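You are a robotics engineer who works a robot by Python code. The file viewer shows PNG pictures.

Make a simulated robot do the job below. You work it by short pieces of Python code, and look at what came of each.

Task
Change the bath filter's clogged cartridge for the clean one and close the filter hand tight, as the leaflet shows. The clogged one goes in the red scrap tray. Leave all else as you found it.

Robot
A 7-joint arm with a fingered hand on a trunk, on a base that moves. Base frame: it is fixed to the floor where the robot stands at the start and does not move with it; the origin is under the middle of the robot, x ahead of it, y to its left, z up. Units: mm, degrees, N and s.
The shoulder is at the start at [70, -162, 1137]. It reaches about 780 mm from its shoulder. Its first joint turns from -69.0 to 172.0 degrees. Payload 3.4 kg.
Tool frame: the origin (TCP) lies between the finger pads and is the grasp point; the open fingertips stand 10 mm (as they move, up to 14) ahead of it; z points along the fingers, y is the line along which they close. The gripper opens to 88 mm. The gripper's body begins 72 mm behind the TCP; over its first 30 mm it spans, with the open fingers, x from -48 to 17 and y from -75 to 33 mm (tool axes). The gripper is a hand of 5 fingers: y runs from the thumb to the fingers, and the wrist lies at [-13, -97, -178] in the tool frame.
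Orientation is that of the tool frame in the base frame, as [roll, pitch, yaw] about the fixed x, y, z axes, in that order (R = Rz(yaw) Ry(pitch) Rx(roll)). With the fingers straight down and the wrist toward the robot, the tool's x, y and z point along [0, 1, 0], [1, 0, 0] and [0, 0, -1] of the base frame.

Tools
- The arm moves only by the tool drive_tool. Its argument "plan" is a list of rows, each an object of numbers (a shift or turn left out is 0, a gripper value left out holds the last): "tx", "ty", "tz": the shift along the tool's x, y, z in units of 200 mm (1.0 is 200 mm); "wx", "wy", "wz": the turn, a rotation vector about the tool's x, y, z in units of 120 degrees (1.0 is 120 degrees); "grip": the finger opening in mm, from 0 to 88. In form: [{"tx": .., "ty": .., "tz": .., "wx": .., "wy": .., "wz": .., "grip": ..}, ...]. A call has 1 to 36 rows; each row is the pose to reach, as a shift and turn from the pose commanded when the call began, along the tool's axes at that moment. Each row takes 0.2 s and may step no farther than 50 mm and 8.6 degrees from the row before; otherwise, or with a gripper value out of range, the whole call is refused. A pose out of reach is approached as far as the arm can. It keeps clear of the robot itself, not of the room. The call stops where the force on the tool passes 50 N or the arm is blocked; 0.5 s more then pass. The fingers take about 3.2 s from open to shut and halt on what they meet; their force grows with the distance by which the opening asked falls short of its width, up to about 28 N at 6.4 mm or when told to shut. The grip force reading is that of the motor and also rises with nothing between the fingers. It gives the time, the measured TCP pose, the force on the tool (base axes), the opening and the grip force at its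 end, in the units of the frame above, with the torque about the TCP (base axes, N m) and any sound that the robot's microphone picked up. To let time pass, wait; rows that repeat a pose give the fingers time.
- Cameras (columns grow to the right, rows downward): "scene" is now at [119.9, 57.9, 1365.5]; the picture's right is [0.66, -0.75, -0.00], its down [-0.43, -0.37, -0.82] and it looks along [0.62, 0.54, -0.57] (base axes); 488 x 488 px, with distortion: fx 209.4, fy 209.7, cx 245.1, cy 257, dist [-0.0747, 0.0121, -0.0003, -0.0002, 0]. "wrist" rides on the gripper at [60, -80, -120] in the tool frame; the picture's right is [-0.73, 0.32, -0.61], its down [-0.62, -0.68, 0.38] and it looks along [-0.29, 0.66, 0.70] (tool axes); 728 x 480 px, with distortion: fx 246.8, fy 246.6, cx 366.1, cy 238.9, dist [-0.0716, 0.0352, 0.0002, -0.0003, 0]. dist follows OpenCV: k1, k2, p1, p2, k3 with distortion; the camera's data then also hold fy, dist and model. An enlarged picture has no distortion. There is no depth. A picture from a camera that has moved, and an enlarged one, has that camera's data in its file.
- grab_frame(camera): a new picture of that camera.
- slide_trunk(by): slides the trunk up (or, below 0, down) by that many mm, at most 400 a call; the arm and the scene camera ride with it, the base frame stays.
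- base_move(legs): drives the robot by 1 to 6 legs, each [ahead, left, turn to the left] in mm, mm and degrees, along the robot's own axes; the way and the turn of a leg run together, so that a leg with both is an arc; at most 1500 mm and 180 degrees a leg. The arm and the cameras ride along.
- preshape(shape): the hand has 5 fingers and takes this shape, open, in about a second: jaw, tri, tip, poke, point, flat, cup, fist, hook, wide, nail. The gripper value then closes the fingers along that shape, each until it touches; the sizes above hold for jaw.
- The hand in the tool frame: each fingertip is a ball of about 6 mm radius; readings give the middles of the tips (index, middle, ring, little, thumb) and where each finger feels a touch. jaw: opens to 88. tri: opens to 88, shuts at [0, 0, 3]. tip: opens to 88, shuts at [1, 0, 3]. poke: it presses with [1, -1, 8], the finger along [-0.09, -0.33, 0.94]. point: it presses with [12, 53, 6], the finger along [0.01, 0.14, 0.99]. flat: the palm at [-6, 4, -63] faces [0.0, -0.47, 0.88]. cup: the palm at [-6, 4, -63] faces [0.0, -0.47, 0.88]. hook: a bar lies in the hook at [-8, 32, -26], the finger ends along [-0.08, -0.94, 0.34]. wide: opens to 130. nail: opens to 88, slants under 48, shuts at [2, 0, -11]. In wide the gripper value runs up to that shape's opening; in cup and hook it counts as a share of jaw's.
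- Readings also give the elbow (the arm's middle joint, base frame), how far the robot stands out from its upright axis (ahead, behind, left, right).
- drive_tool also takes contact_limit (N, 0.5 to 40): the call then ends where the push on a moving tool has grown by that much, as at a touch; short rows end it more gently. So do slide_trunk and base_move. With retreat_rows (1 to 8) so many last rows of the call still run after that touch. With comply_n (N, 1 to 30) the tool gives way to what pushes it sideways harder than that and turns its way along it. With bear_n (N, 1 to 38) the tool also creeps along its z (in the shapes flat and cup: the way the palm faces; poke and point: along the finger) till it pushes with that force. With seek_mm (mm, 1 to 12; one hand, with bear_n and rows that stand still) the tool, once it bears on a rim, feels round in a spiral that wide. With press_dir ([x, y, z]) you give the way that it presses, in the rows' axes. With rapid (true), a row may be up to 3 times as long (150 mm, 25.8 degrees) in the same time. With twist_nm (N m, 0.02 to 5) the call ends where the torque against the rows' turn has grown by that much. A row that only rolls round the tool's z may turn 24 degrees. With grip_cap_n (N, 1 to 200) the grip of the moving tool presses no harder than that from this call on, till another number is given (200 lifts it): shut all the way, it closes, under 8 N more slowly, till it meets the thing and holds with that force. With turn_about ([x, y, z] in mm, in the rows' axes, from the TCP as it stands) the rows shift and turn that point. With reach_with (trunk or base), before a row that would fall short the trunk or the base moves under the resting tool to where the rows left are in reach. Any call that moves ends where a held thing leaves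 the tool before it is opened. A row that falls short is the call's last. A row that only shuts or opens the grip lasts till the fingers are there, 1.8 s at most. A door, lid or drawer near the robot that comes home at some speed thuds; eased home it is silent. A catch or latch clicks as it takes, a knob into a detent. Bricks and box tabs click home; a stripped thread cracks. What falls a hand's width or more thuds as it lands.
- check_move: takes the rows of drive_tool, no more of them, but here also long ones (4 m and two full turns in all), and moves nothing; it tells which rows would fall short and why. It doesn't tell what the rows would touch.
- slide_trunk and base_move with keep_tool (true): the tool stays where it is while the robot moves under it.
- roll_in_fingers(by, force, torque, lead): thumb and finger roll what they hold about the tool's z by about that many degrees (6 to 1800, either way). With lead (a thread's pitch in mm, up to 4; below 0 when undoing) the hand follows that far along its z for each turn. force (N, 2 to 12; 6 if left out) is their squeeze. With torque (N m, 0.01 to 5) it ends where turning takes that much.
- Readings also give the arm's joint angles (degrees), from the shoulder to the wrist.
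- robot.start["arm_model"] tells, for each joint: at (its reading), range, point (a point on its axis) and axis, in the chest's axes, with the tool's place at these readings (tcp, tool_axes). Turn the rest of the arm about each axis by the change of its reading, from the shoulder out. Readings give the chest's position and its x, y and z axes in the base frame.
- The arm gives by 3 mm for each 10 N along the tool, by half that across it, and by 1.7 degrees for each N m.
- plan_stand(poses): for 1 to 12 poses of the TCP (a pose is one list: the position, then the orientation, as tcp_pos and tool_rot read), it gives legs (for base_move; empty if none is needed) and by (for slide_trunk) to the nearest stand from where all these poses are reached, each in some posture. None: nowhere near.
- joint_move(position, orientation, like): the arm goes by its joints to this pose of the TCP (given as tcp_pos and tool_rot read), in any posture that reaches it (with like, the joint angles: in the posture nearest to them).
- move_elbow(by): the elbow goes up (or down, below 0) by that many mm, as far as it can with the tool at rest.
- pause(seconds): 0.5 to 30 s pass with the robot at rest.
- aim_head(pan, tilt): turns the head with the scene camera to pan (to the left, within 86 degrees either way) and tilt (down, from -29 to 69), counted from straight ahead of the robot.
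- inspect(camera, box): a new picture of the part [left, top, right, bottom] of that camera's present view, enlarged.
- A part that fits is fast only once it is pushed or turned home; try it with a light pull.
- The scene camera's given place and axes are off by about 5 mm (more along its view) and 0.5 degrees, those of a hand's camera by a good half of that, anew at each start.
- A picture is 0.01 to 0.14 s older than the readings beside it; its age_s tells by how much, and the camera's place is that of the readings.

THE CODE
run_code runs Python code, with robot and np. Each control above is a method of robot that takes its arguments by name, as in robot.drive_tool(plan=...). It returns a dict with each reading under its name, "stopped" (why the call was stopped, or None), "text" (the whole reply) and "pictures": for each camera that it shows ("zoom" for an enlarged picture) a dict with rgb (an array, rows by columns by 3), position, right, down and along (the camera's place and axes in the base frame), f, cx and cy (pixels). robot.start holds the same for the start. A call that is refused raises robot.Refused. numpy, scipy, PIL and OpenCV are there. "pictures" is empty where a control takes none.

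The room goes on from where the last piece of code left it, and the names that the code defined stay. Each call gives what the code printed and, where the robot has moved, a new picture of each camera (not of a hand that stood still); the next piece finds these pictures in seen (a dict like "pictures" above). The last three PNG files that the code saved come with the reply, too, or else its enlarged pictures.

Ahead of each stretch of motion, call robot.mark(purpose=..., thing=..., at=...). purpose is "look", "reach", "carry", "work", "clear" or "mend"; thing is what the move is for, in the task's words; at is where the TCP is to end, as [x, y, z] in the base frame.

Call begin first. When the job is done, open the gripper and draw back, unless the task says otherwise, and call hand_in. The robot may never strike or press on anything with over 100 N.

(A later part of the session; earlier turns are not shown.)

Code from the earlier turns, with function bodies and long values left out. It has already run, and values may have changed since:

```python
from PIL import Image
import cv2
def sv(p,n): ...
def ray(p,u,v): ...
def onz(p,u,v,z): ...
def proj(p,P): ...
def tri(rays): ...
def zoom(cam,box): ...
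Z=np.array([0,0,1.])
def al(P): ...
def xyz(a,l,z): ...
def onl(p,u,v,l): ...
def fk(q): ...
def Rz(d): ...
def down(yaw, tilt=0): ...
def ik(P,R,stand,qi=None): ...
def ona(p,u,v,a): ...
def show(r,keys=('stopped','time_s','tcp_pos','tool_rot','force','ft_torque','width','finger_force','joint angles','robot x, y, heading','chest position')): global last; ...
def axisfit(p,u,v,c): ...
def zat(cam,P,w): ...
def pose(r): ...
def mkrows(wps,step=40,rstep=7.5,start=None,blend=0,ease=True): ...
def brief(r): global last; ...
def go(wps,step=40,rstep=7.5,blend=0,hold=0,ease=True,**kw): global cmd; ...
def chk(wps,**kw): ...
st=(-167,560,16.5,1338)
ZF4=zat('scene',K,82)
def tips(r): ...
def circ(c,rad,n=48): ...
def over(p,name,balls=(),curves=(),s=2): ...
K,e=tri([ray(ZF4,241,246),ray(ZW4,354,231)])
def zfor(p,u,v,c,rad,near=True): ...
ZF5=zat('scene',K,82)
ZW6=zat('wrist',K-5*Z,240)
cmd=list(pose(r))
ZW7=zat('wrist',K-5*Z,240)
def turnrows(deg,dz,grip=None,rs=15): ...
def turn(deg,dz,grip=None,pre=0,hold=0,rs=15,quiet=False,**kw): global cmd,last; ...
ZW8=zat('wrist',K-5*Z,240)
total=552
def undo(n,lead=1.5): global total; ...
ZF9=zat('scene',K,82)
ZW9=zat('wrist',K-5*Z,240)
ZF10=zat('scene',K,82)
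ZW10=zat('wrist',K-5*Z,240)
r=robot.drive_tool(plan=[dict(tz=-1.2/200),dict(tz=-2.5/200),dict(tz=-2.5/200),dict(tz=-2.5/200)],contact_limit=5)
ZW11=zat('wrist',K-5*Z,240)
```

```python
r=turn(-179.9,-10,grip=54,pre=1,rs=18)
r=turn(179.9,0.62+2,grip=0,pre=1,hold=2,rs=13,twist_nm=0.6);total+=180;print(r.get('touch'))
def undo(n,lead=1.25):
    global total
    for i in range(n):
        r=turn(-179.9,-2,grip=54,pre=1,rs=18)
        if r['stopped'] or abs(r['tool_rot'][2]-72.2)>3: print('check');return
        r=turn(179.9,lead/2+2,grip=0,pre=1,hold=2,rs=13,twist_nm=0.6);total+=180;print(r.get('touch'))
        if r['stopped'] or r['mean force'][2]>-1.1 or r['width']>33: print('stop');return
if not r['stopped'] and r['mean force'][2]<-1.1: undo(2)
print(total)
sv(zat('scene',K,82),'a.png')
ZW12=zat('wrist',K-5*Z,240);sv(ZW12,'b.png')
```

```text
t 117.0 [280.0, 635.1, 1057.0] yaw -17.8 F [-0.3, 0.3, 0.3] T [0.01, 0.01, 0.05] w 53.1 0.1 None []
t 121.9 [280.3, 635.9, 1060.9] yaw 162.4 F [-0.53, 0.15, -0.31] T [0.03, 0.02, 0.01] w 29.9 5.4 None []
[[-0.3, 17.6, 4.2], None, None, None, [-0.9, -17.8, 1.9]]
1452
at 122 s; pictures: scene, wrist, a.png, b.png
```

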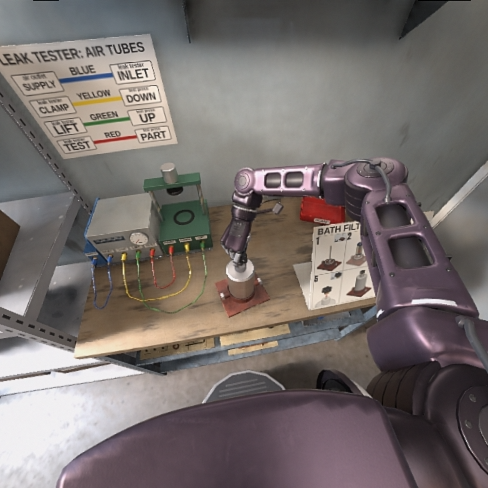

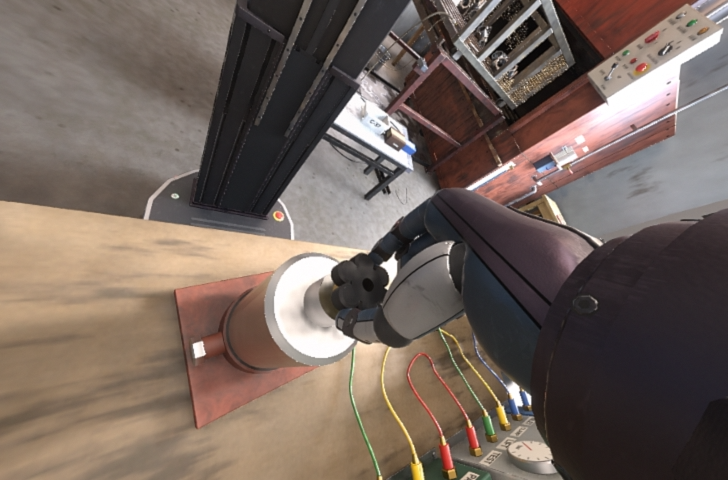

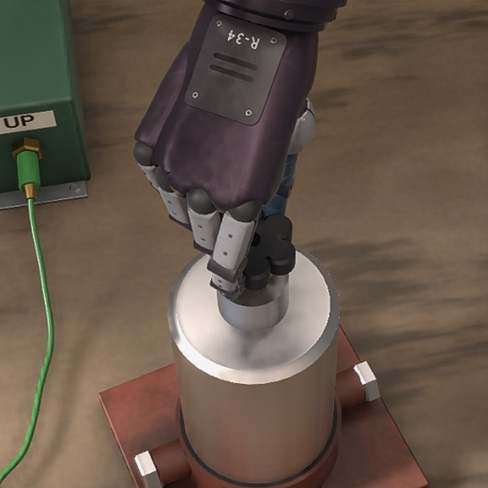

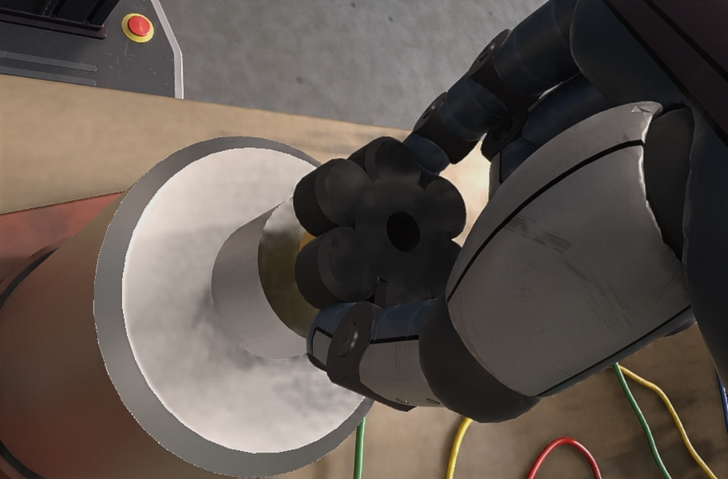

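```python
r12=last
r=robot.drive_tool(plan=[dict(tz=-1.5/200),dict(tz=-3/200),dict(tz=-3/200),dict(tz=-3/200)],contact_limit=4);brief(r);cmd=list(pose(r))
ZW13=zat('wrist',K-5*Z,240);sv(ZW13,'b.png')
```

```text
time_s: 122.9 | tcp_pos: [282.1, 636.7, 1063.4] | tool_rot: [179.9, 0.2, -107.7] | force: [-0.1, -0.1, -0.8] | mean force: [-0.77, -0.21, -0.43] | ft_torque: [0.03, 0.0, 0.0] | width: 30.1 | finger_force: 5.6 | shape: tip | fingertips: [[-0.8, 21.0, 3.8], [-7.9, -1.3, -49.1], [-21.1, -4.1, -54.8], [-30.7, -4.8, -59.9], [0.6, -22.4, 2.4]] | touch: [[-0.2, 18.6, 3.7], -, -, -, [-1.1, -17.4, 1.7]] | joint angles: [90.3, 25.2, -111.7, 76.8, 133.7, -76.5, -107.2] | joints allow a turn about the tool's z of: [70.0, -30.0]
at 123 s; pictures: scene, wrist, b.png
```

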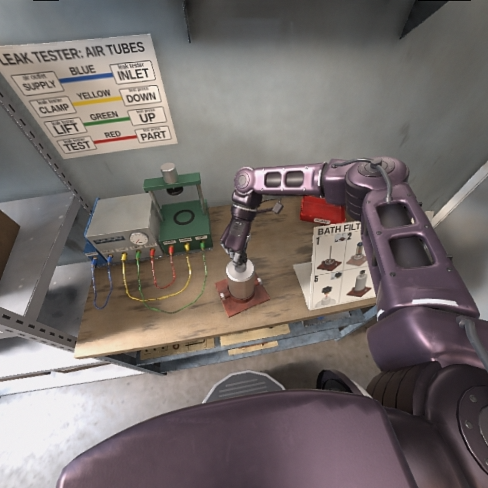

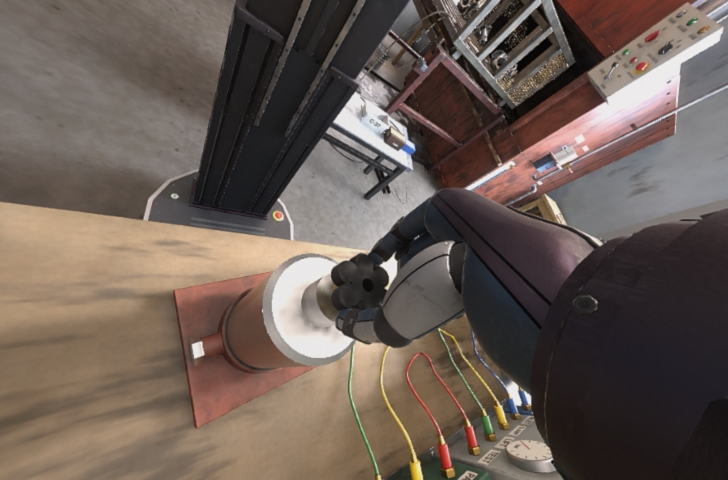

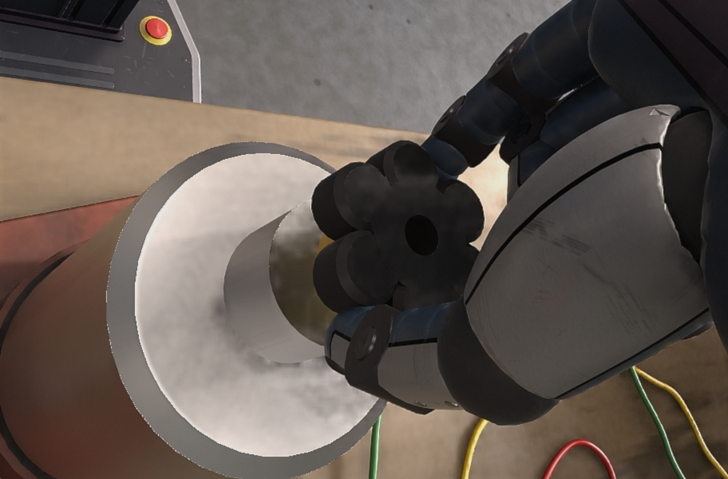

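```python
PK=xyz(385,690,840);PC=xyz(420,385,840);PH=xyz(610,500,840)
zz=zoom('scene',[140,190,320,370])
over(zz,'a.png',curves=[circ(PK,21),circ(PC,28),circ(PH,44)])
print(robot.grab_frame(camera='scene')['text'])
P=cmd[0]
chk([(P+35*Z,None,None),(PK+240*Z,down(60),None),(PK+45*Z,down(45),None),(PK+18*Z,None,None)],blend=30)
for Pp,yaw,dz in ((PK,45,20),(PC,40,15),(PH,70,145)):
    q,e,pts=ik(Pp+dz*Z,down(yaw),st);print(q.round(),round(e,1),al(pts[3]).round(),al(pts[5]).round())
```

```text
taken
22 every row is in reach
fingertips at the last pose, as now bent (base frame): [[183.0, 784.0, 853.0], [172.0, 764.0, 907.0], [180.0, 753.0, 913.0], [187.0, 746.0, 917.0], [151.0, 754.0, 856.0]]
[ 34.  13. -84.  93.   3. -64.  60.] 0.0 [ 242.  382. 1084.] [ 306.  633. 1038.]
[ 36.  57. -83.  99.  16. -30.  55.] 0.0 [ 187.  181. 1184.] [ 336.  335. 1033.]
[ 66.  28. -80.  60.  91. -44. -30.] 0.0 [ 333.  303. 1226.] [ 562.  415. 1163.]
at 123 s; pictures: scene, wrist, a.png
```

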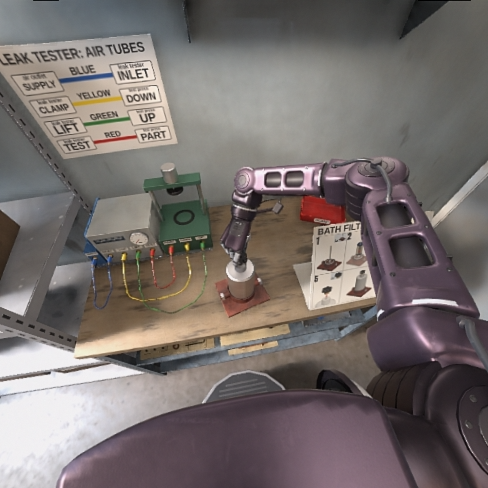

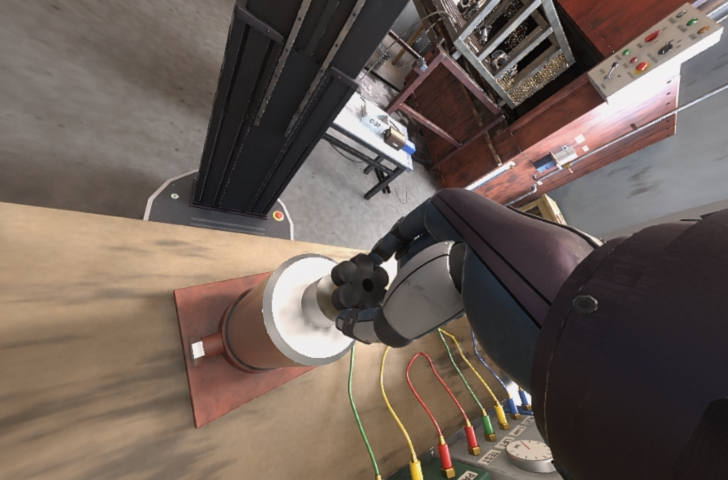

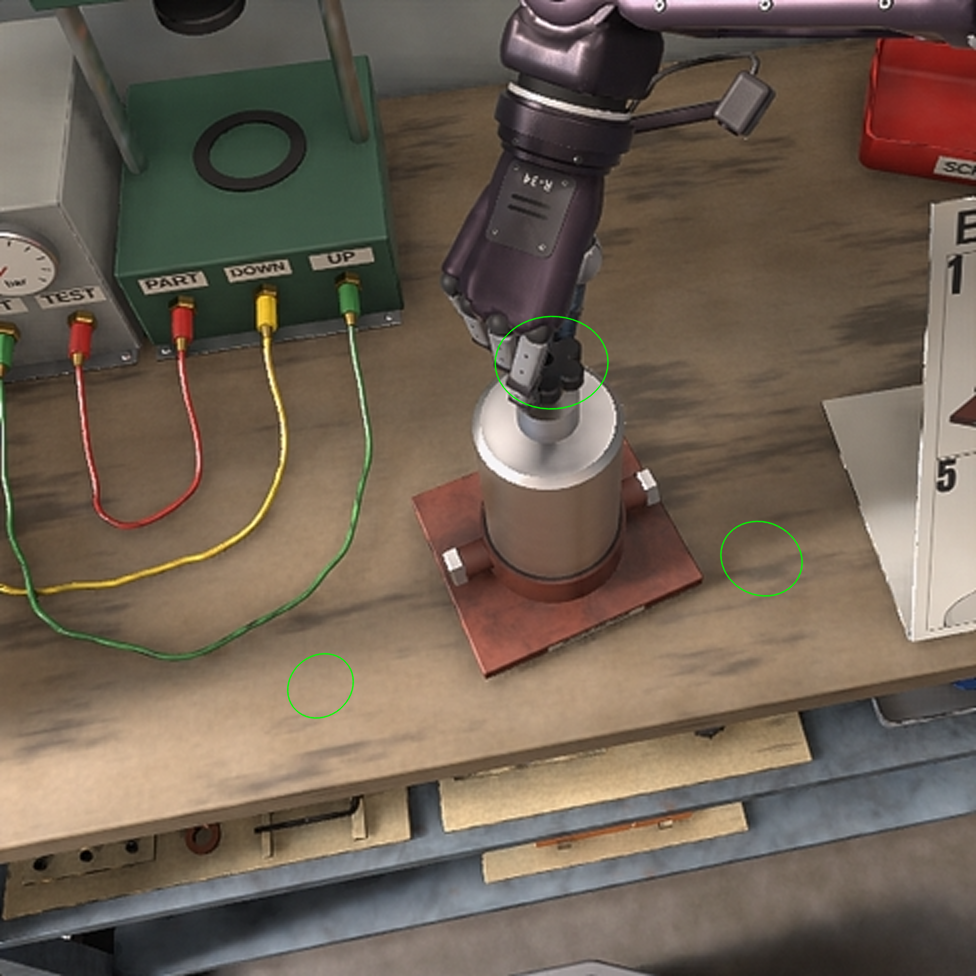

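```python
PK=xyz(395,678,840)
robot.mark(purpose='carry',thing='bath filter knob',at=list(PK+20*Z))
P=cmd[0]
r=go([(P+22*Z,None,0)],step=10)
r=go([(P+45*Z,down(150),0),(PK+250*Z,down(62),0),(PK+150*Z,down(45),0),(PK+36*Z,down(45),0)],blend=30,rstep=8)
sv(zat('scene',PK+30*Z,82),'a.png')
ZW14=zat('wrist',PK+25*Z,240);sv(ZW14,'b.png')
ZF14=zat('scene',K-30*Z,60);sv(ZF14,'c.png')
```

```text
time_s: 124.3 | tcp_pos: [280.5, 637.8, 1085.2] | tool_rot: [179.9, 0.2, -107.7] | force: [0.9, -0.1, 0.6] | ft_torque: [0.01, 0.0, 0.0] | width: 17.2 | finger_force: 0.0 | shape: tip | fingertips: [[1.8, 12.4, 3.0], [-7.4, -2.6, -42.7], [-21.1, -6.8, -49.2], [-31.2, -6.4, -54.2], [1.4, -13.1, 2.4]] | joint angles: [92.4, 26.0, -110.3, 78.2, 134.2, -78.3, -105.4] | joints allow a turn about the tool's z of: [70.0, -30.0] | stopped in row 4: the held thing left the tool; the commanded pose is now the measured one
resync; stopped: stopped in row 4: the held thing left the tool; the commanded pose is now the measured one [-1.6  1.1 -0.2]
time_s: 128.9 | tcp_pos: [182.1, 763.9, 874.0] | tool_rot: [-180.0, 0.0, 135.1] | force: [0.1, 0.4, -0.2] | ft_torque: [0.01, 0.01, 0.01] | width: 0.0 | finger_force: 2.6 | shape: tip | fingertips: [[1.9, 0.9, 3.5], [-6.6, -3.3, -42.3], [-20.6, -6.6, -48.1], [-30.0, -6.3, -53.3], [-0.9, -7.9, 2.7]] | joint angles: [59.7, 10.8, -115.7, 95.5, 12.6, -59.7, 90.7] | joints allow a turn about the tool's z of: [80.0, -140.0]
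err [-0.1  0.7 -2. ]
at 129 s; pictures: scene, wrist, a.png, b.png, c.png
```

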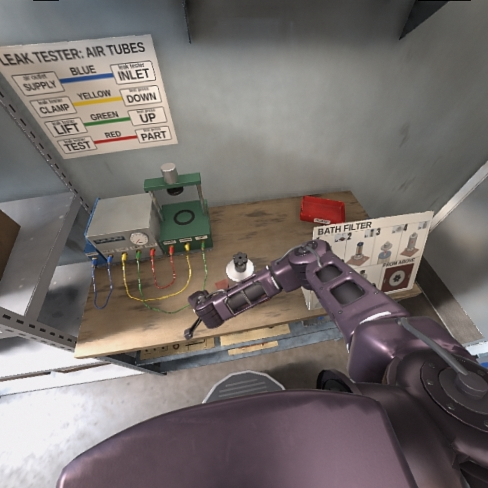

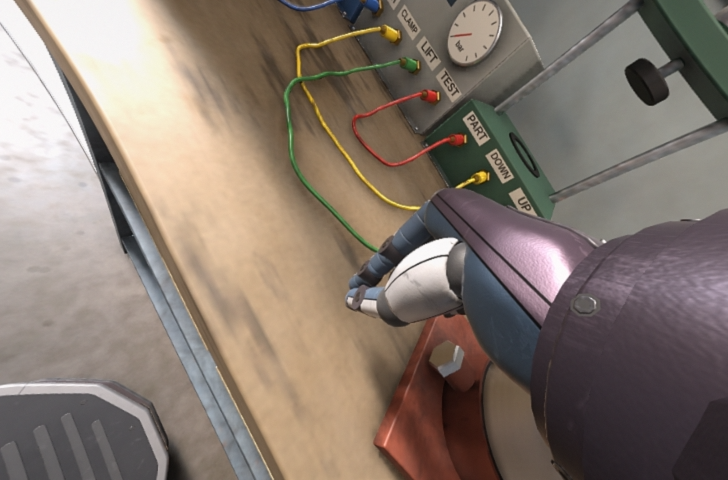

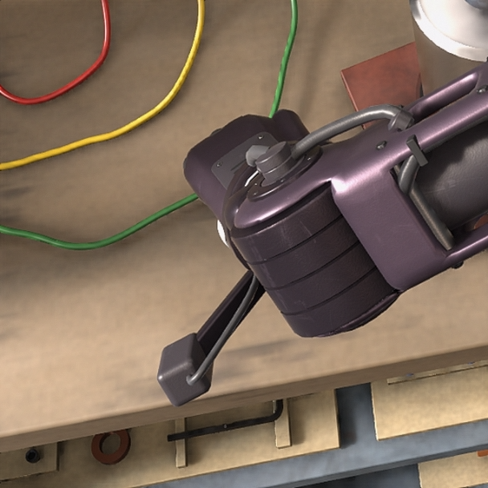

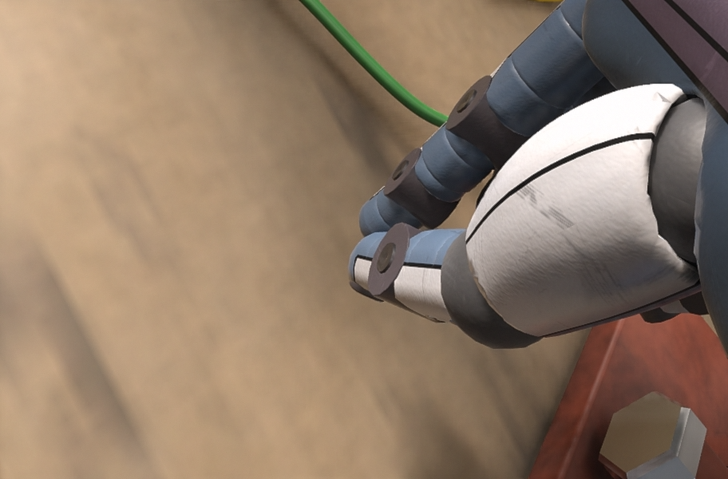

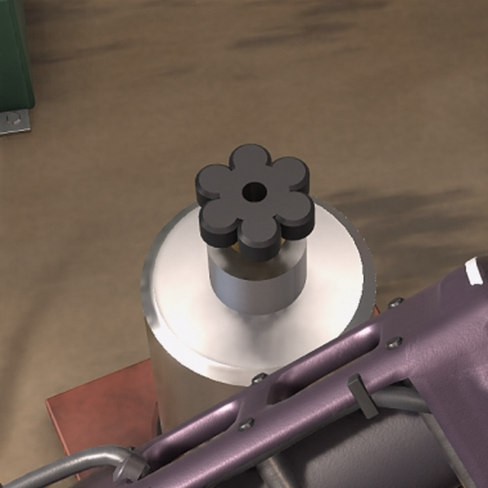

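```python
print(axisfit(ZF4,244,244,K),zfor(ZF4,246,303,K,17.5),zfor(ZF4,246,328,K,17.5))
print(axisfit(ZF14,254,191,K),zfor(ZF14,258,281,K,17.5),zfor(ZF14,259,314,K,17.5))
print(axisfit(ZF5,251,244,K),zfor(ZF5,253,303,K,17.5),zfor(ZF5,253,327,K,17.5))
c=onz(ZF14,254,191,1064)
for u,v in [(249,144),(305,165),(310,213),(259,240),(202,219),(199,172)]:
    d=onz(ZF14,u,v,1064)-c;print(round(np.linalg.norm(d),1),round(np.degrees(np.arctan2(d[1],d[0]))%60,1),end='; ')
_go=go
class Halt(Exception):pass
def go(*a,ok=False,**k):
    r=_go(*a,**k)
    if r['stopped'] and not ok: raise Halt(r['stopped'])
    return r
for p,h,b in [(ZW6,(392,231),(263,255)),(ZW7,(386,229),(255,255)),(ZW8,(395,241),(263,262)),(ZW9,(401,233),(264,257)),(ZW10,(404,231),(269,254)),(ZW11,(406,228),(274,250)),(ZW12,(403,231),(258,258)),(ZW13,(422,235),(270,261))]:
    o,d=ray(p,*b);B=onz(p,*b,1034.5);n=np.cross(d,p['down']);n=n[:2]/np.linalg.norm(n[:2]);n*=np.sign(n@p['right'][:2]);c=B+17.5*np.r_[n,0]
    print(c,axisfit(p,*h,c))
```

```text
(np.float64(1.7), np.float64(1059.8)) 1035.5 1012.5
(np.float64(1.7), np.float64(1065.3)) 1035.2 1012.6
(np.float64(2.1), np.float64(1059.4)) 1035.1 1013.0
20.1 12.2; 20.6 8.5; 21.2 11.0; 20.1 12.0; 20.9 10.0; 20.7 13.7; [ 283.9  637.9 1034.5] (np.float64(0.7), np.float64(1059.3))
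[ 280.7  635.3 1034.5] (np.float64(0.9), np.float64(1060.6))
[ 282.6  639.6 1034.5] (np.float64(0.2), np.float64(1060.2))
[ 281.5  639.  1034.5] (np.float64(0.2), np.float64(1062.5))
[ 280.6  639.9 1034.5] (np.float64(0.2), np.float64(1062.3))
[ 279.9  640.1 1034.5] (np.float64(0.4), np.float64(1062.3))
[ 282.3  638.3 1034.5] (np.float64(0.0), np.float64(1064.4))
[ 282.2  640.4 1034.5] (np.float64(1.0), np.float64(1067.5))
at 129 s; pictures: none, as the robot has not moved
```

```python
AXIS=np.array([282.0,636.2,0])
robot.mark(purpose='mend',thing='bath filter knob',at=[282,636,1060])
cmd=list(pose(last))
r=go([(PK+255*Z,down(43),56),(AXIS+1105*Z,down(41),56),(AXIS+1078*Z,None,56)],blend=25)
ZW15=zat('wrist',K,240);sv(ZW15,'a.png')
cmd[0]=(cmd[0]+pose(r)[0])/2
r=go([(AXIS+1060*Z,None,54)],step=12,contact_limit=6)
r=go([(cmd[0],None,0)],hold=5,grip_cap_n=22)
ZW16=zat('wrist',K,240);sv(ZW16,'b.png')
```

```text
time_s: 132.2 | tcp_pos: [281.5, 637.0, 1079.7] | tool_rot: [-179.7, -0.4, 131.1] | force: [0.6, 0.2, 0.6] | ft_torque: [-0.02, -0.06, 0.0] | width: 59.8 | finger_force: 0.0 | shape: tip | fingertips: [[-0.4, 34.1, 4.0], [-6.8, -3.0, -39.7], [-21.3, -5.6, -46.0], [-30.6, -6.9, -52.7], [0.5, -35.0, 3.1]] | joint angles: [94.6, 41.9, -114.1, 125.3, 42.3, -56.7, 77.2] | joints allow a turn about the tool's z of: [130.0, -30.0]
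err [-0.5  0.8  1.7]
time_s: 133.4 | tcp_pos: [281.8, 634.9, 1060.4] | tool_rot: [-179.7, -0.3, 131.1] | force: [0.4, -0.2, 0.4] | ft_torque: [0.01, -0.04, -0.01] | width: 56.2 | finger_force: 0.1 | shape: tip | fingertips: [[0.0, 32.7, 4.0], [-8.0, -3.3, -38.7], [-21.3, -5.6, -46.0], [-30.6, -6.9, -52.7], [-0.3, -33.1, 3.5]] | joint angles: [91.3, 41.5, -114.5, 123.8, 38.8, -55.9, 77.9] | joints allow a turn about the tool's z of: [130.0, -40.0]
err [-0.2 -1.3  0.4]
time_s: 136.3 | tcp_pos: [281.6, 635.2, 1060.5] | tool_rot: [-179.7, -0.3, 131.1] | force: [-0.7, 1.7, 0.2] | mean force: [-0.43, 1.26, -0.02] | ft_torque: [-0.01, 0.02, -0.04] | width: 30.5 | finger_force: 22.0 | shape: tip | fingertips: [[0.6, 20.2, 2.6], [-6.8, -2.5, -49.0], [-20.6, -4.9, -55.1], [-30.8, -4.7, -59.6], [2.3, -22.7, 2.6]] | touch: [[1.2, 18.2, 3.1], -, -, -, [1.2, -17.4, 1.2]] | joint angles: [91.3, 41.6, -114.5, 123.8, 38.7, -55.9, 78.0] | joints allow a turn about the tool's z of: [130.0, -40.0]
err [-0.4 -1.   0.5]
at 136 s; pictures: scene, wrist, a.png, b.png
```

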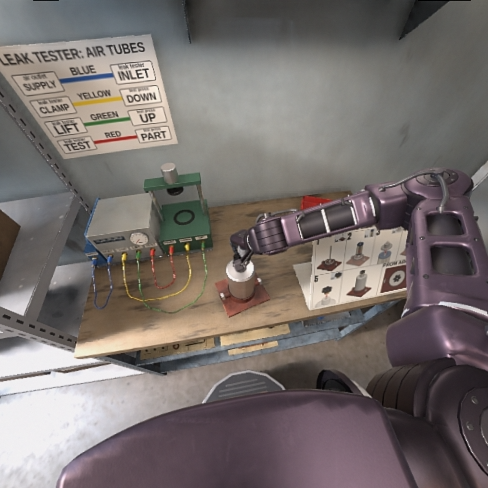

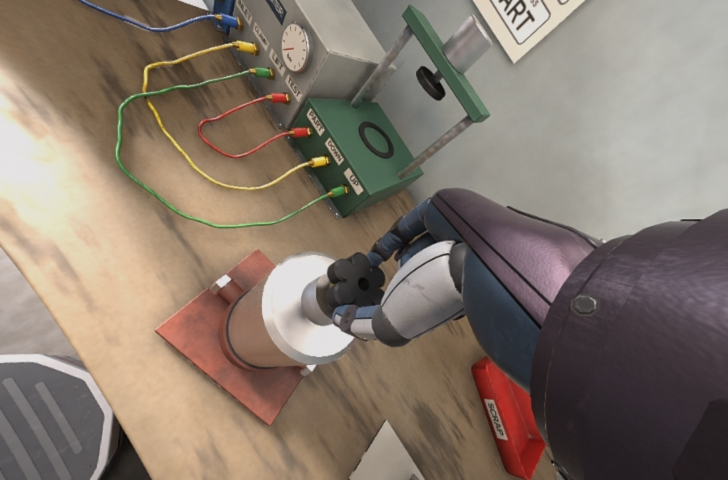

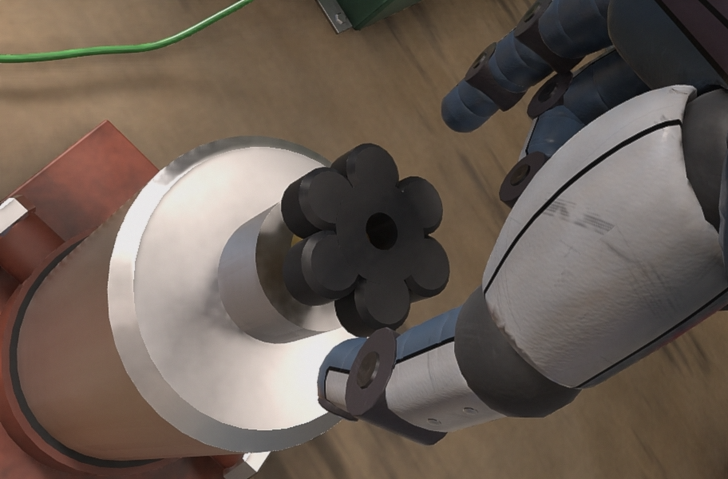

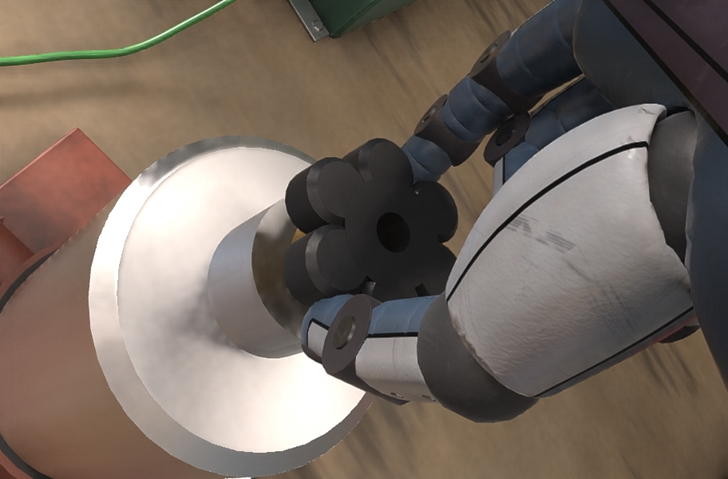

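```python
robot.mark(purpose='work',thing='bath filter knob',at=[282,636,1075])
r=go([(cmd[0]+np.array([0,.7,14]),down(101),0)],step=2,rstep=7.5,contact_limit=5,ok=True)
sv(zat('scene',K,60),'a.png')
ZW17=zat('wrist',K,240);sv(ZW17,'b.png')
```

```text
time_s: 137.4 | tcp_pos: [282.1, 636.0, 1062.2] | tool_rot: [-179.9, -0.3, 136.1] | force: [-1.0, -0.7, 0.3] | ft_torque: [0.01, 0.04, 0.0] | width: 29.0 | finger_force: 19.8 | shape: tip | fingertips: [[11.1, 18.1, 3.5], [-6.8, -2.5, -49.0], [-20.8, -4.1, -55.4], [-30.8, -4.7, -59.6], [-7.4, -17.5, 0.9]] | touch: [[9.6, 15.7, 2.4], -, -, -, [-6.1, -15.4, 1.1]] | joint angles: [91.6, 42.5, -114.6, 123.1, 40.2, -51.7, 71.9] | joints allow a turn about the tool's z of: [140.0, -30.0] | stopped in row 3: the force on the tool changed by as much as was asked; the commanded pose now lies on the row's line, as far along as the tool got
resync; stopped: stopped in row 3: the force on the tool changed by as much as was asked; the commanded pose now lies on the row's line, as far along as the tool got [  0.1  -0.9 -11.8]
at 137 s; pictures: scene, wrist, a.png, b.png
```

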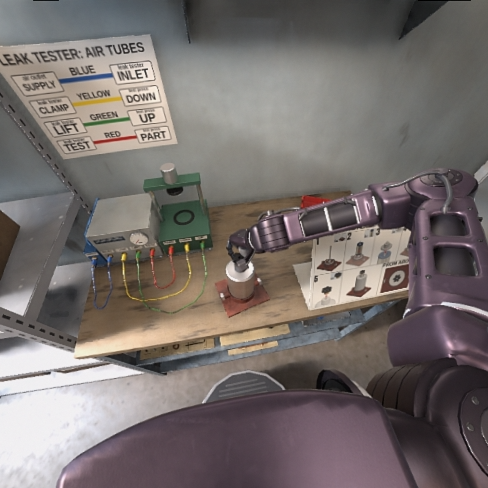

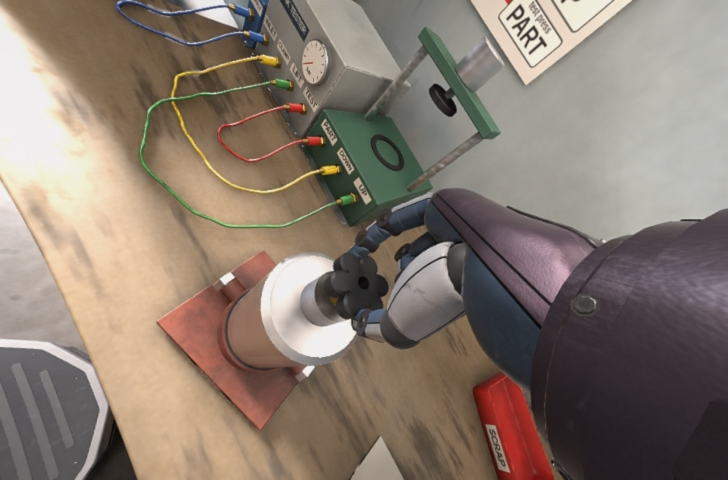

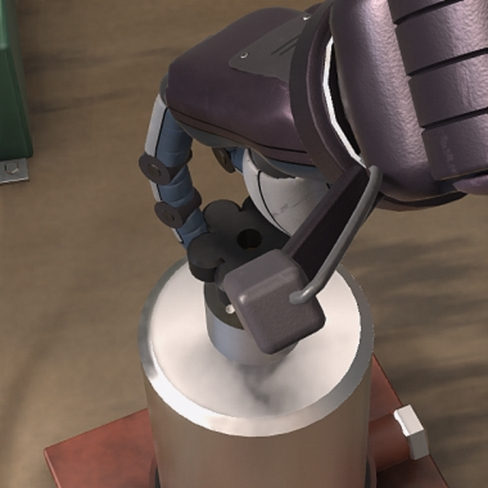

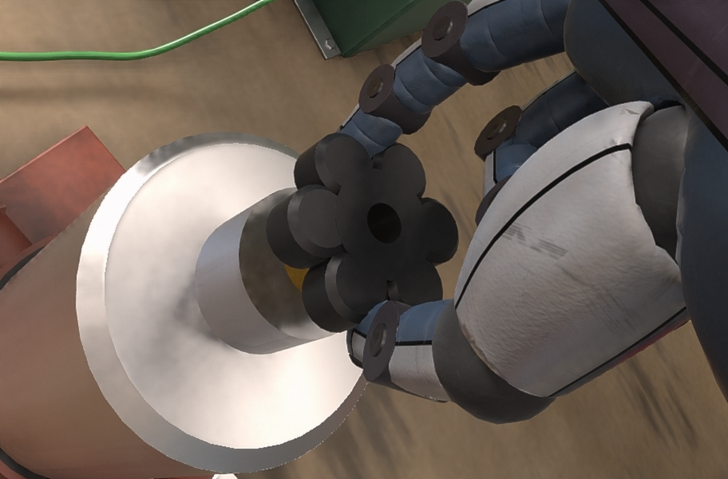

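```python
def knobz(p,h,b):
    o,d=ray(p,*b);B=onz(p,*b,1034.5);n=np.cross(d,p['down']);n=n[:2]/np.linalg.norm(n[:2]);n*=np.sign(n@p['right'][:2]);c=B+17.5*np.r_[n,0]
    return c,axisfit(p,*h,c)
print(knobz(ZW15,(382,231),(256,250)),knobz(ZW16,(393,233),(252,258)),knobz(ZW17,(384,223),(240,255)))
r=go([(cmd[0]+8*Z,None,0)],step=1.5,hold=2,contact_limit=5,grip_cap_n=14,ok=True)
ZW18=zat('wrist',K,240);sv(ZW18,'b.png')
```

```text
(array([ 282.9,  637.2, 1034.5]), (np.float64(1.3), np.float64(1063.2))) (array([ 284.7,  635.2, 1034.5]), (np.float64(0.3), np.float64(1063.3))) (array([ 282.6,  636.6, 1034.5]), (np.float64(0.7), np.float64(1065.0)))
time_s: 138.8 | tcp_pos: [282.1, 636.0, 1062.4] | tool_rot: [180.0, -0.2, 136.1] | force: [-0.6, 0.9, -0.8] | ft_torque: [-0.01, -0.02, 0.0] | width: 26.7 | finger_force: 12.8 | shape: tip | fingertips: [[0.0, 19.8, 2.9], [-6.8, -2.5, -49.0], [-21.0, -4.2, -55.5], [-30.8, -4.7, -59.6], [3.4, -22.4, 2.9]] | touch: [[-0.9, 18.0, 3.3], -, -, -, [2.6, -18.1, 3.0]] | joint angles: [91.5, 42.6, -114.4, 123.1, 40.3, -51.8, 71.8] | joints allow a turn about the tool's z of: [140.0, -30.0] | stopped in row 5: the force on the tool changed by as much as was asked; the commanded pose now lies on the row's line, as far along as the tool got
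resync; stopped: stopped in row 5: the force on the tool changed by as much as was asked; the commanded pose now lies on the row's line, as far along as the tool got [ 0.   0.  -7.8]
at 139 s; pictures: scene, wrist, b.png
```

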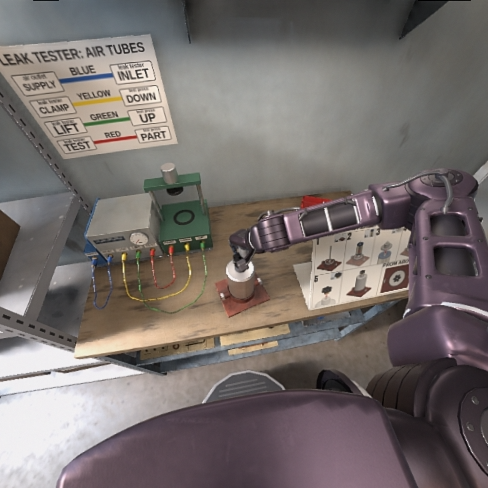

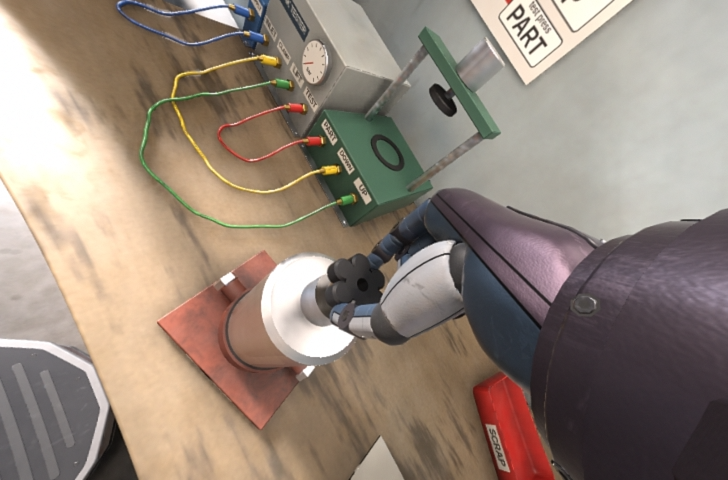

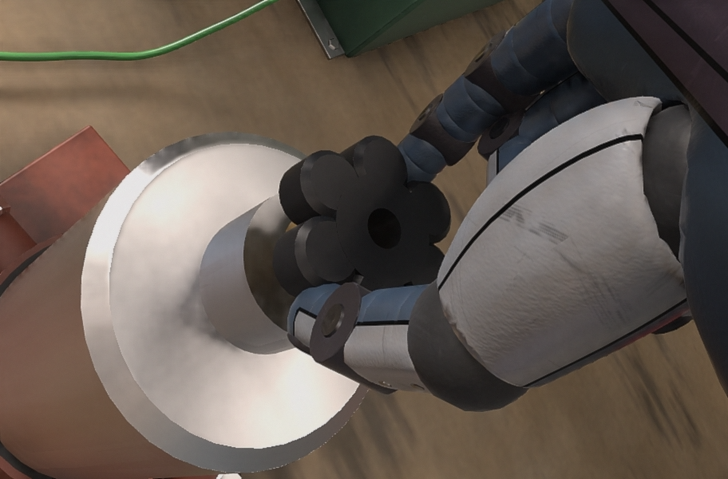

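```python
print(knobz(ZW18,(384,228),(244,255)))
r=turn(116,2.5,grip=0,hold=2,rs=10,twist_nm=0.6);print(r.get('touch'),r['fingertips'])
ZW19=zat('wrist',K,240);sv(ZW19,'b.png')
```

```text
(array([ 283. ,  636.5, 1034.5]), (np.float64(0.1), np.float64(1063.3)))
t 142.3 [282.2, 634.8, 1063.5] yaw 162.2 F [-1.75, 0.61, -0.57] T [0.01, 0.01, -0.02] w 27.3 7.0 None []
[[-0.4, 19.2, 4.6], None, None, None, [-0.4, -17.6, 2.4]] [[0.6, 21.8, 3.7], [-6.8, -2.5, -49.0], [-21.0, -4.2, -55.5], [-30.8, -4.7, -59.6], [-0.7, -21.5, 1.3]]
at 142 s; pictures: scene, wrist, b.png
```

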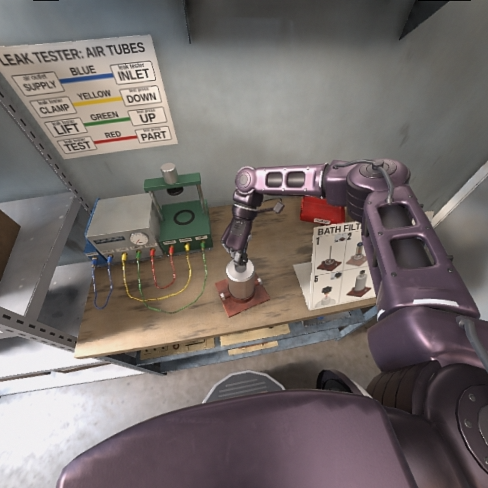

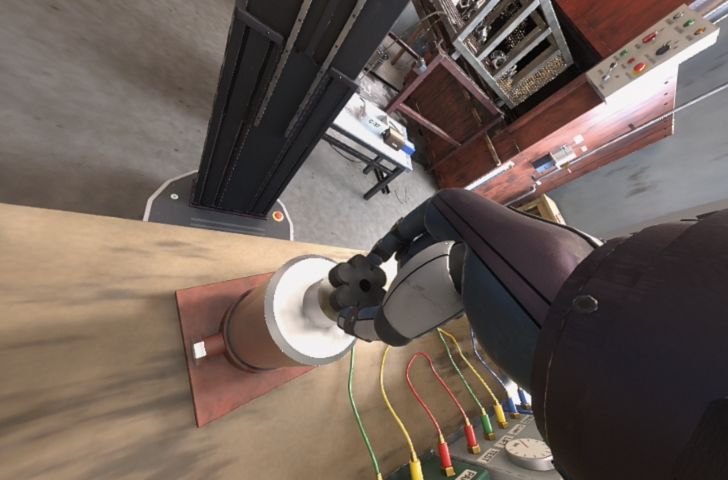

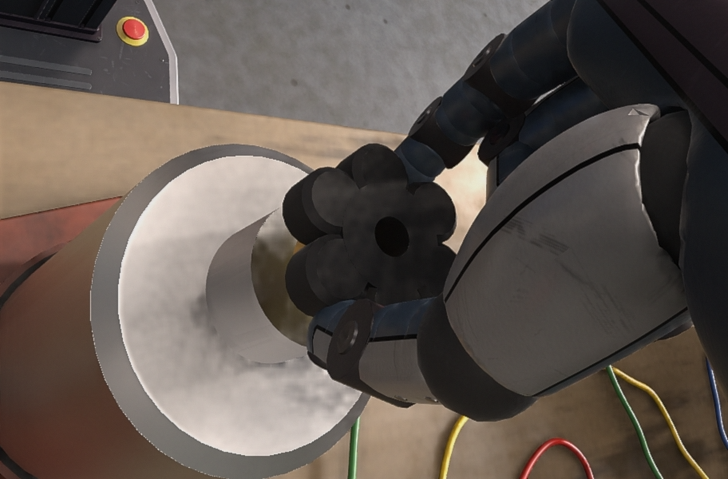

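```python
def gam(p,g=.5):
    q=dict(p);q['rgb']=(255*(p['rgb']/255.)**g).astype(np.uint8);return q
print(knobz(ZW19,(392,237),(251,262)))
ZW20=zat('wrist',K,122);over(gam(ZW20),'a.png')
ZF20=zat('scene',K-10*Z,40);sv(gam(ZF20,.7),'b.png')
Image.fromarray(np.vstack([np.hstack([cv2.resize(gam(p)['rgb'][120:370,200:500],None,fx=1.6,fy=1.6) for p in row]) for row in ((ZW12,ZW13,ZW15),(ZW16,ZW18,ZW19))])).save('c.png')
```

```text
(array([ 281.5,  638.8, 1034.5]), (np.float64(0.3), np.float64(1064.3)))
at 142 s; pictures: a.png, b.png, c.png
```

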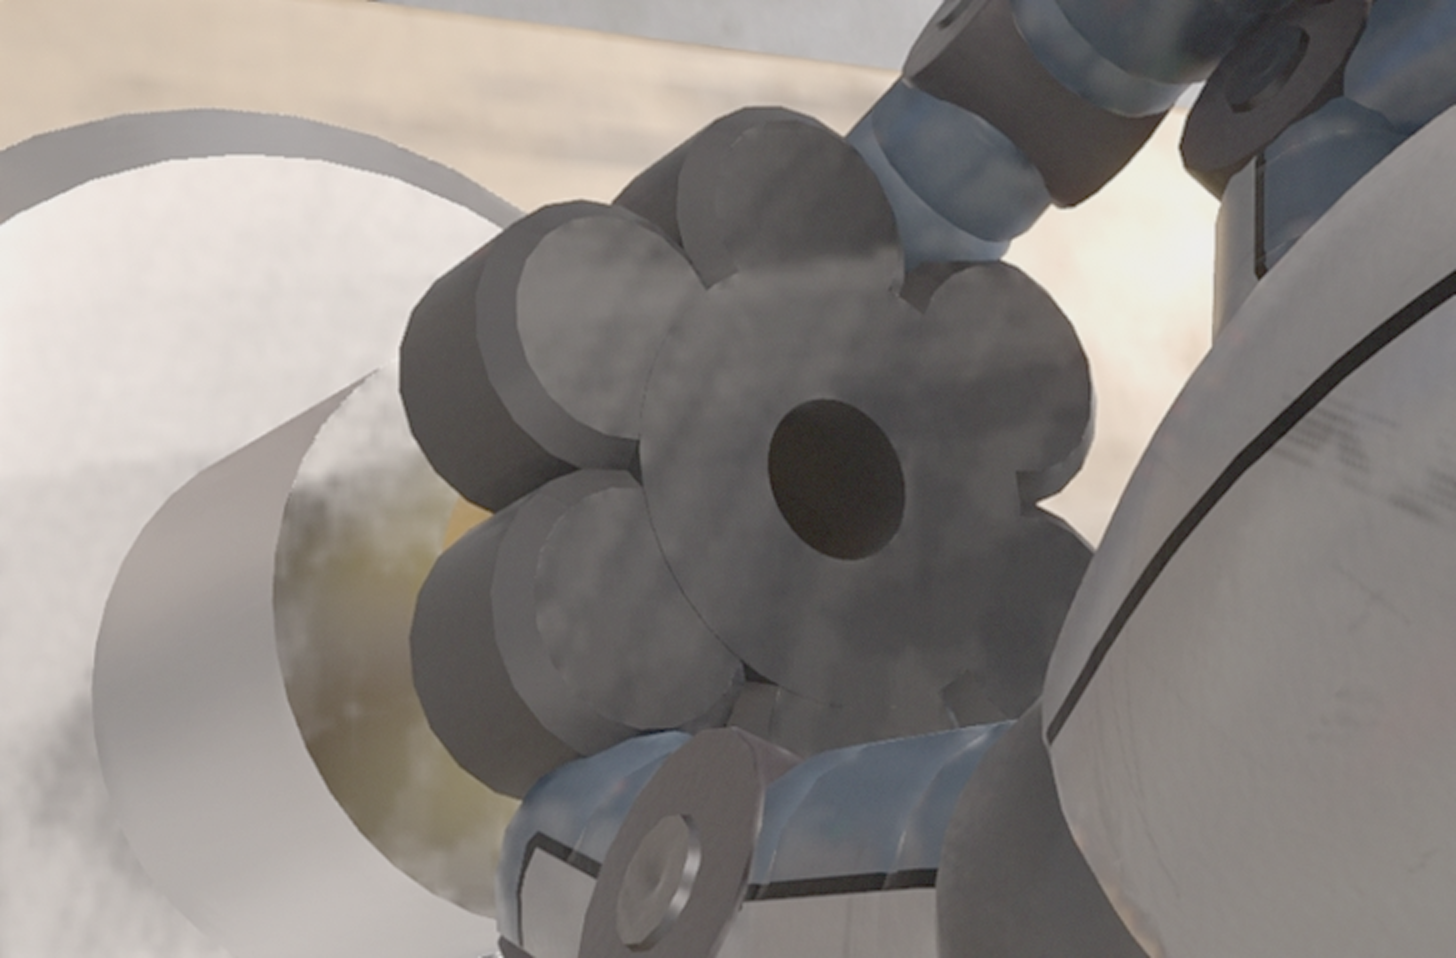

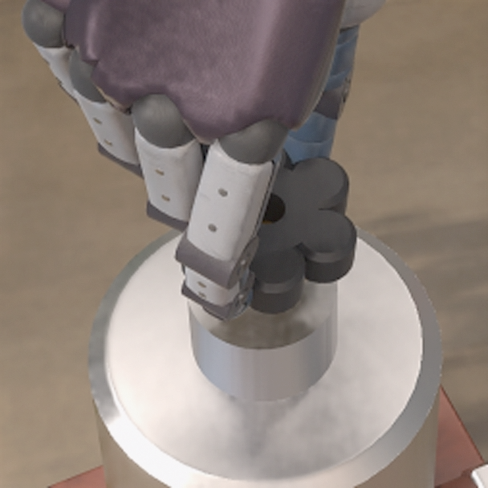

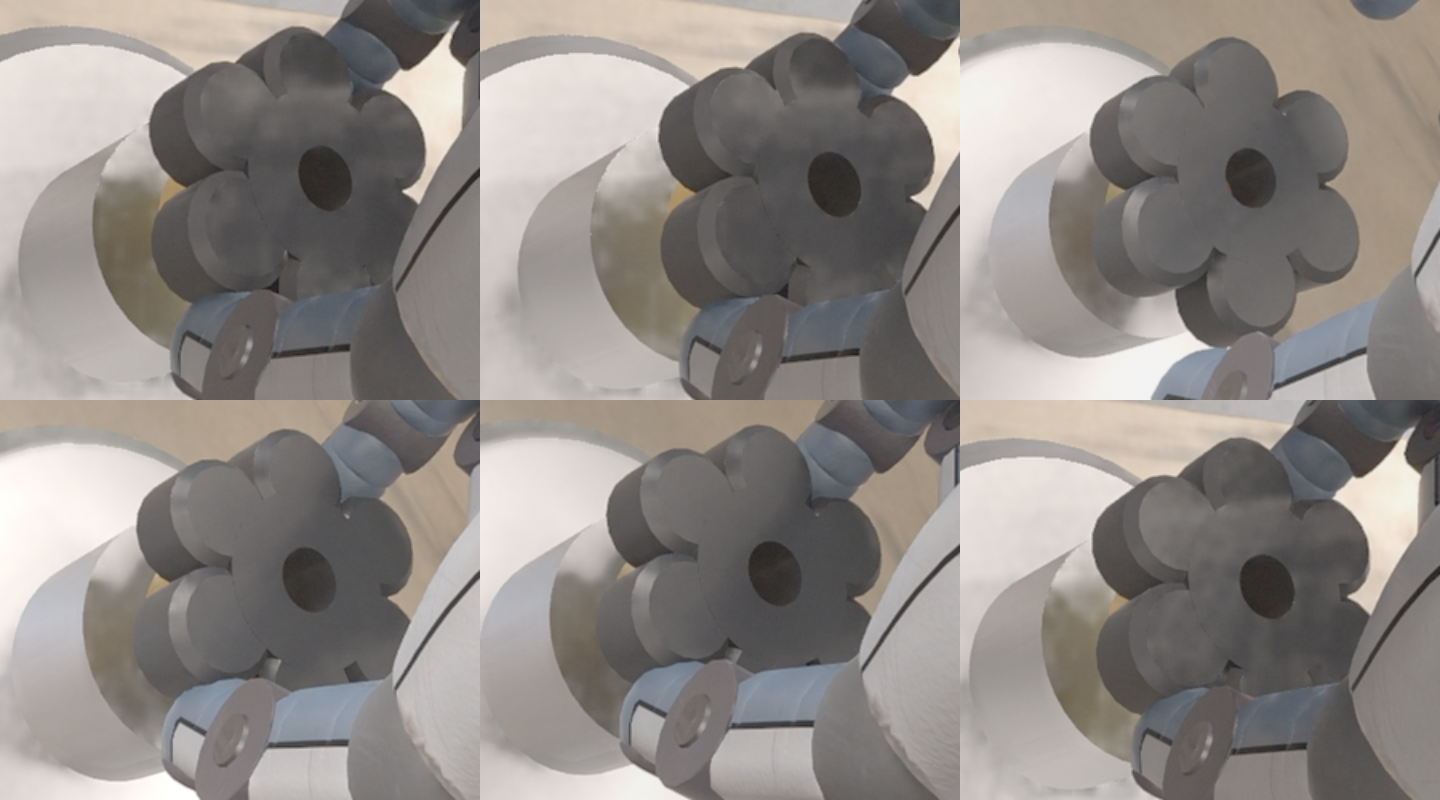

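```python
cmd=list(pose(last))
r=go([(cmd[0]+np.array([-.9,.4,1]),None,0),(cmd[0]+np.array([-.9,.4,6]),None,0)],step=1,hold=2,contact_limit=4,ok=True)
ZW21=zat('wrist',K,240);sv(gam(ZW21),'b.png')
```

```text
time_s: 144.5 | tcp_pos: [281.9, 636.4, 1070.8] | tool_rot: [179.7, 0.2, -107.9] | force: [0.9, -0.6, -0.8] | mean force: [0.06, 0.03, -0.59] | ft_torque: [-0.02, 0.04, 0.0] | width: 29.1 | finger_force: 6.4 | shape: tip | fingertips: [[-1.5, 21.9, 3.3], [-6.8, -2.5, -49.0], [-21.0, -4.2, -55.5], [-30.8, -4.7, -59.6], [-0.5, -21.6, 2.7]] | touch: [[-1.2, 18.4, 2.8], -, -, -, [-0.6, -19.6, 3.9]] | joint angles: [91.7, 25.5, -112.1, 77.3, 134.7, -76.8, -106.9] | joints allow a turn about the tool's z of: [70.0, -30.0]
err [0.6 1.2 1.3]
at 145 s; pictures: scene, wrist, b.png
```

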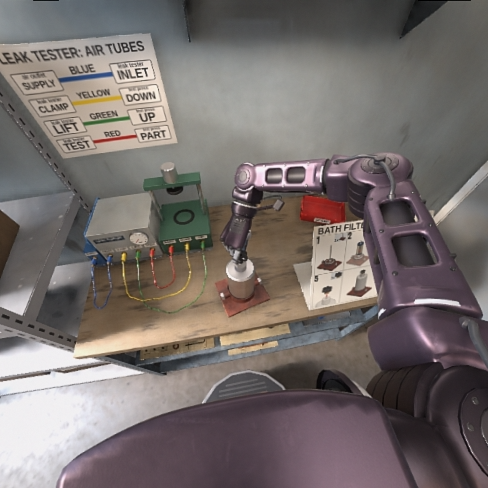

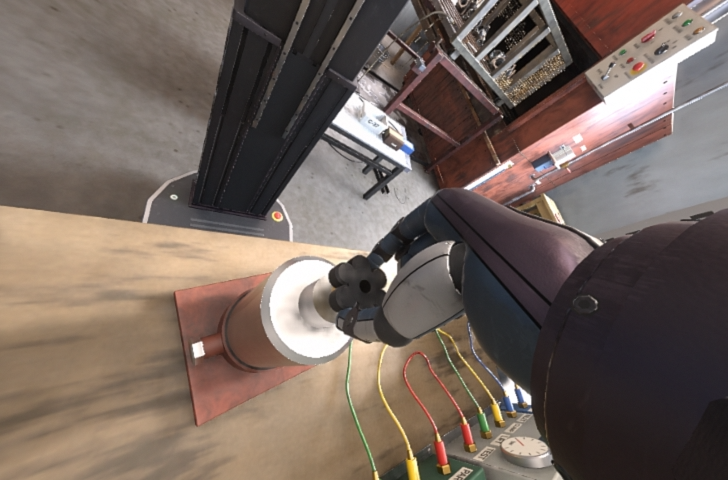

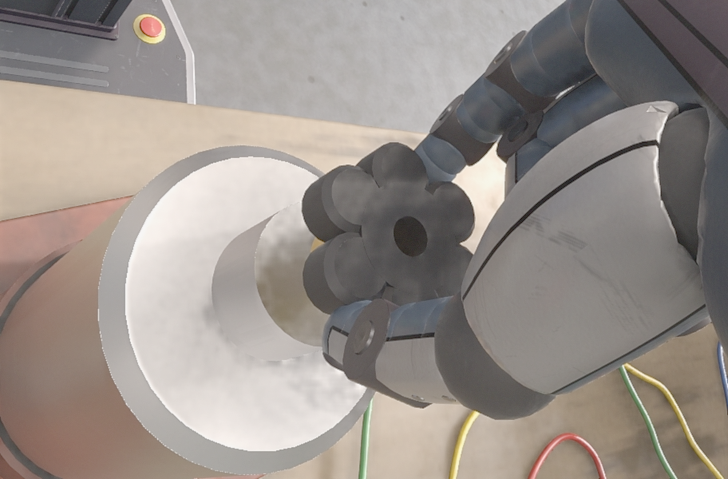

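```python
print(knobz(ZW21,(410,237),(256,264)))
robot.mark(purpose='carry',thing='bath filter knob',at=list(PK+20*Z))
r=go([(cmd[0]+12*Z,None,0)],step=2,contact_limit=3,ok=True)
ZW22=zat('wrist',K,240);sv(gam(ZW22),'b.png');sv(gam(zat('scene',K,50),.7),'a.png')
```

```text
(array([ 282.1,  639.1, 1034.5]), (np.float64(1.2), np.float64(1070.0)))
time_s: 146.3 | tcp_pos: [281.4, 635.3, 1084.0] | tool_rot: [179.7, 0.2, -107.9] | force: [0.0, 0.0, -0.4] | ft_torque: [-0.02, 0.03, 0.0] | width: 29.1 | finger_force: 6.5 | shape: tip | fingertips: [[-1.5, 21.9, 3.3], [-6.8, -2.5, -49.0], [-21.0, -4.2, -55.5], [-30.8, -4.7, -59.6], [-0.5, -21.6, 2.7]] | touch: [[-1.3, 18.4, 2.7], -, -, -, [-0.9, -19.3, 3.1]] | joint angles: [93.0, 26.1, -111.3, 78.6, 134.9, -77.7, -105.6] | joints allow a turn about the tool's z of: [70.0, -30.0]
err [0.1 0.1 2.5]
at 146 s; pictures: scene, wrist, b.png, a.png
```

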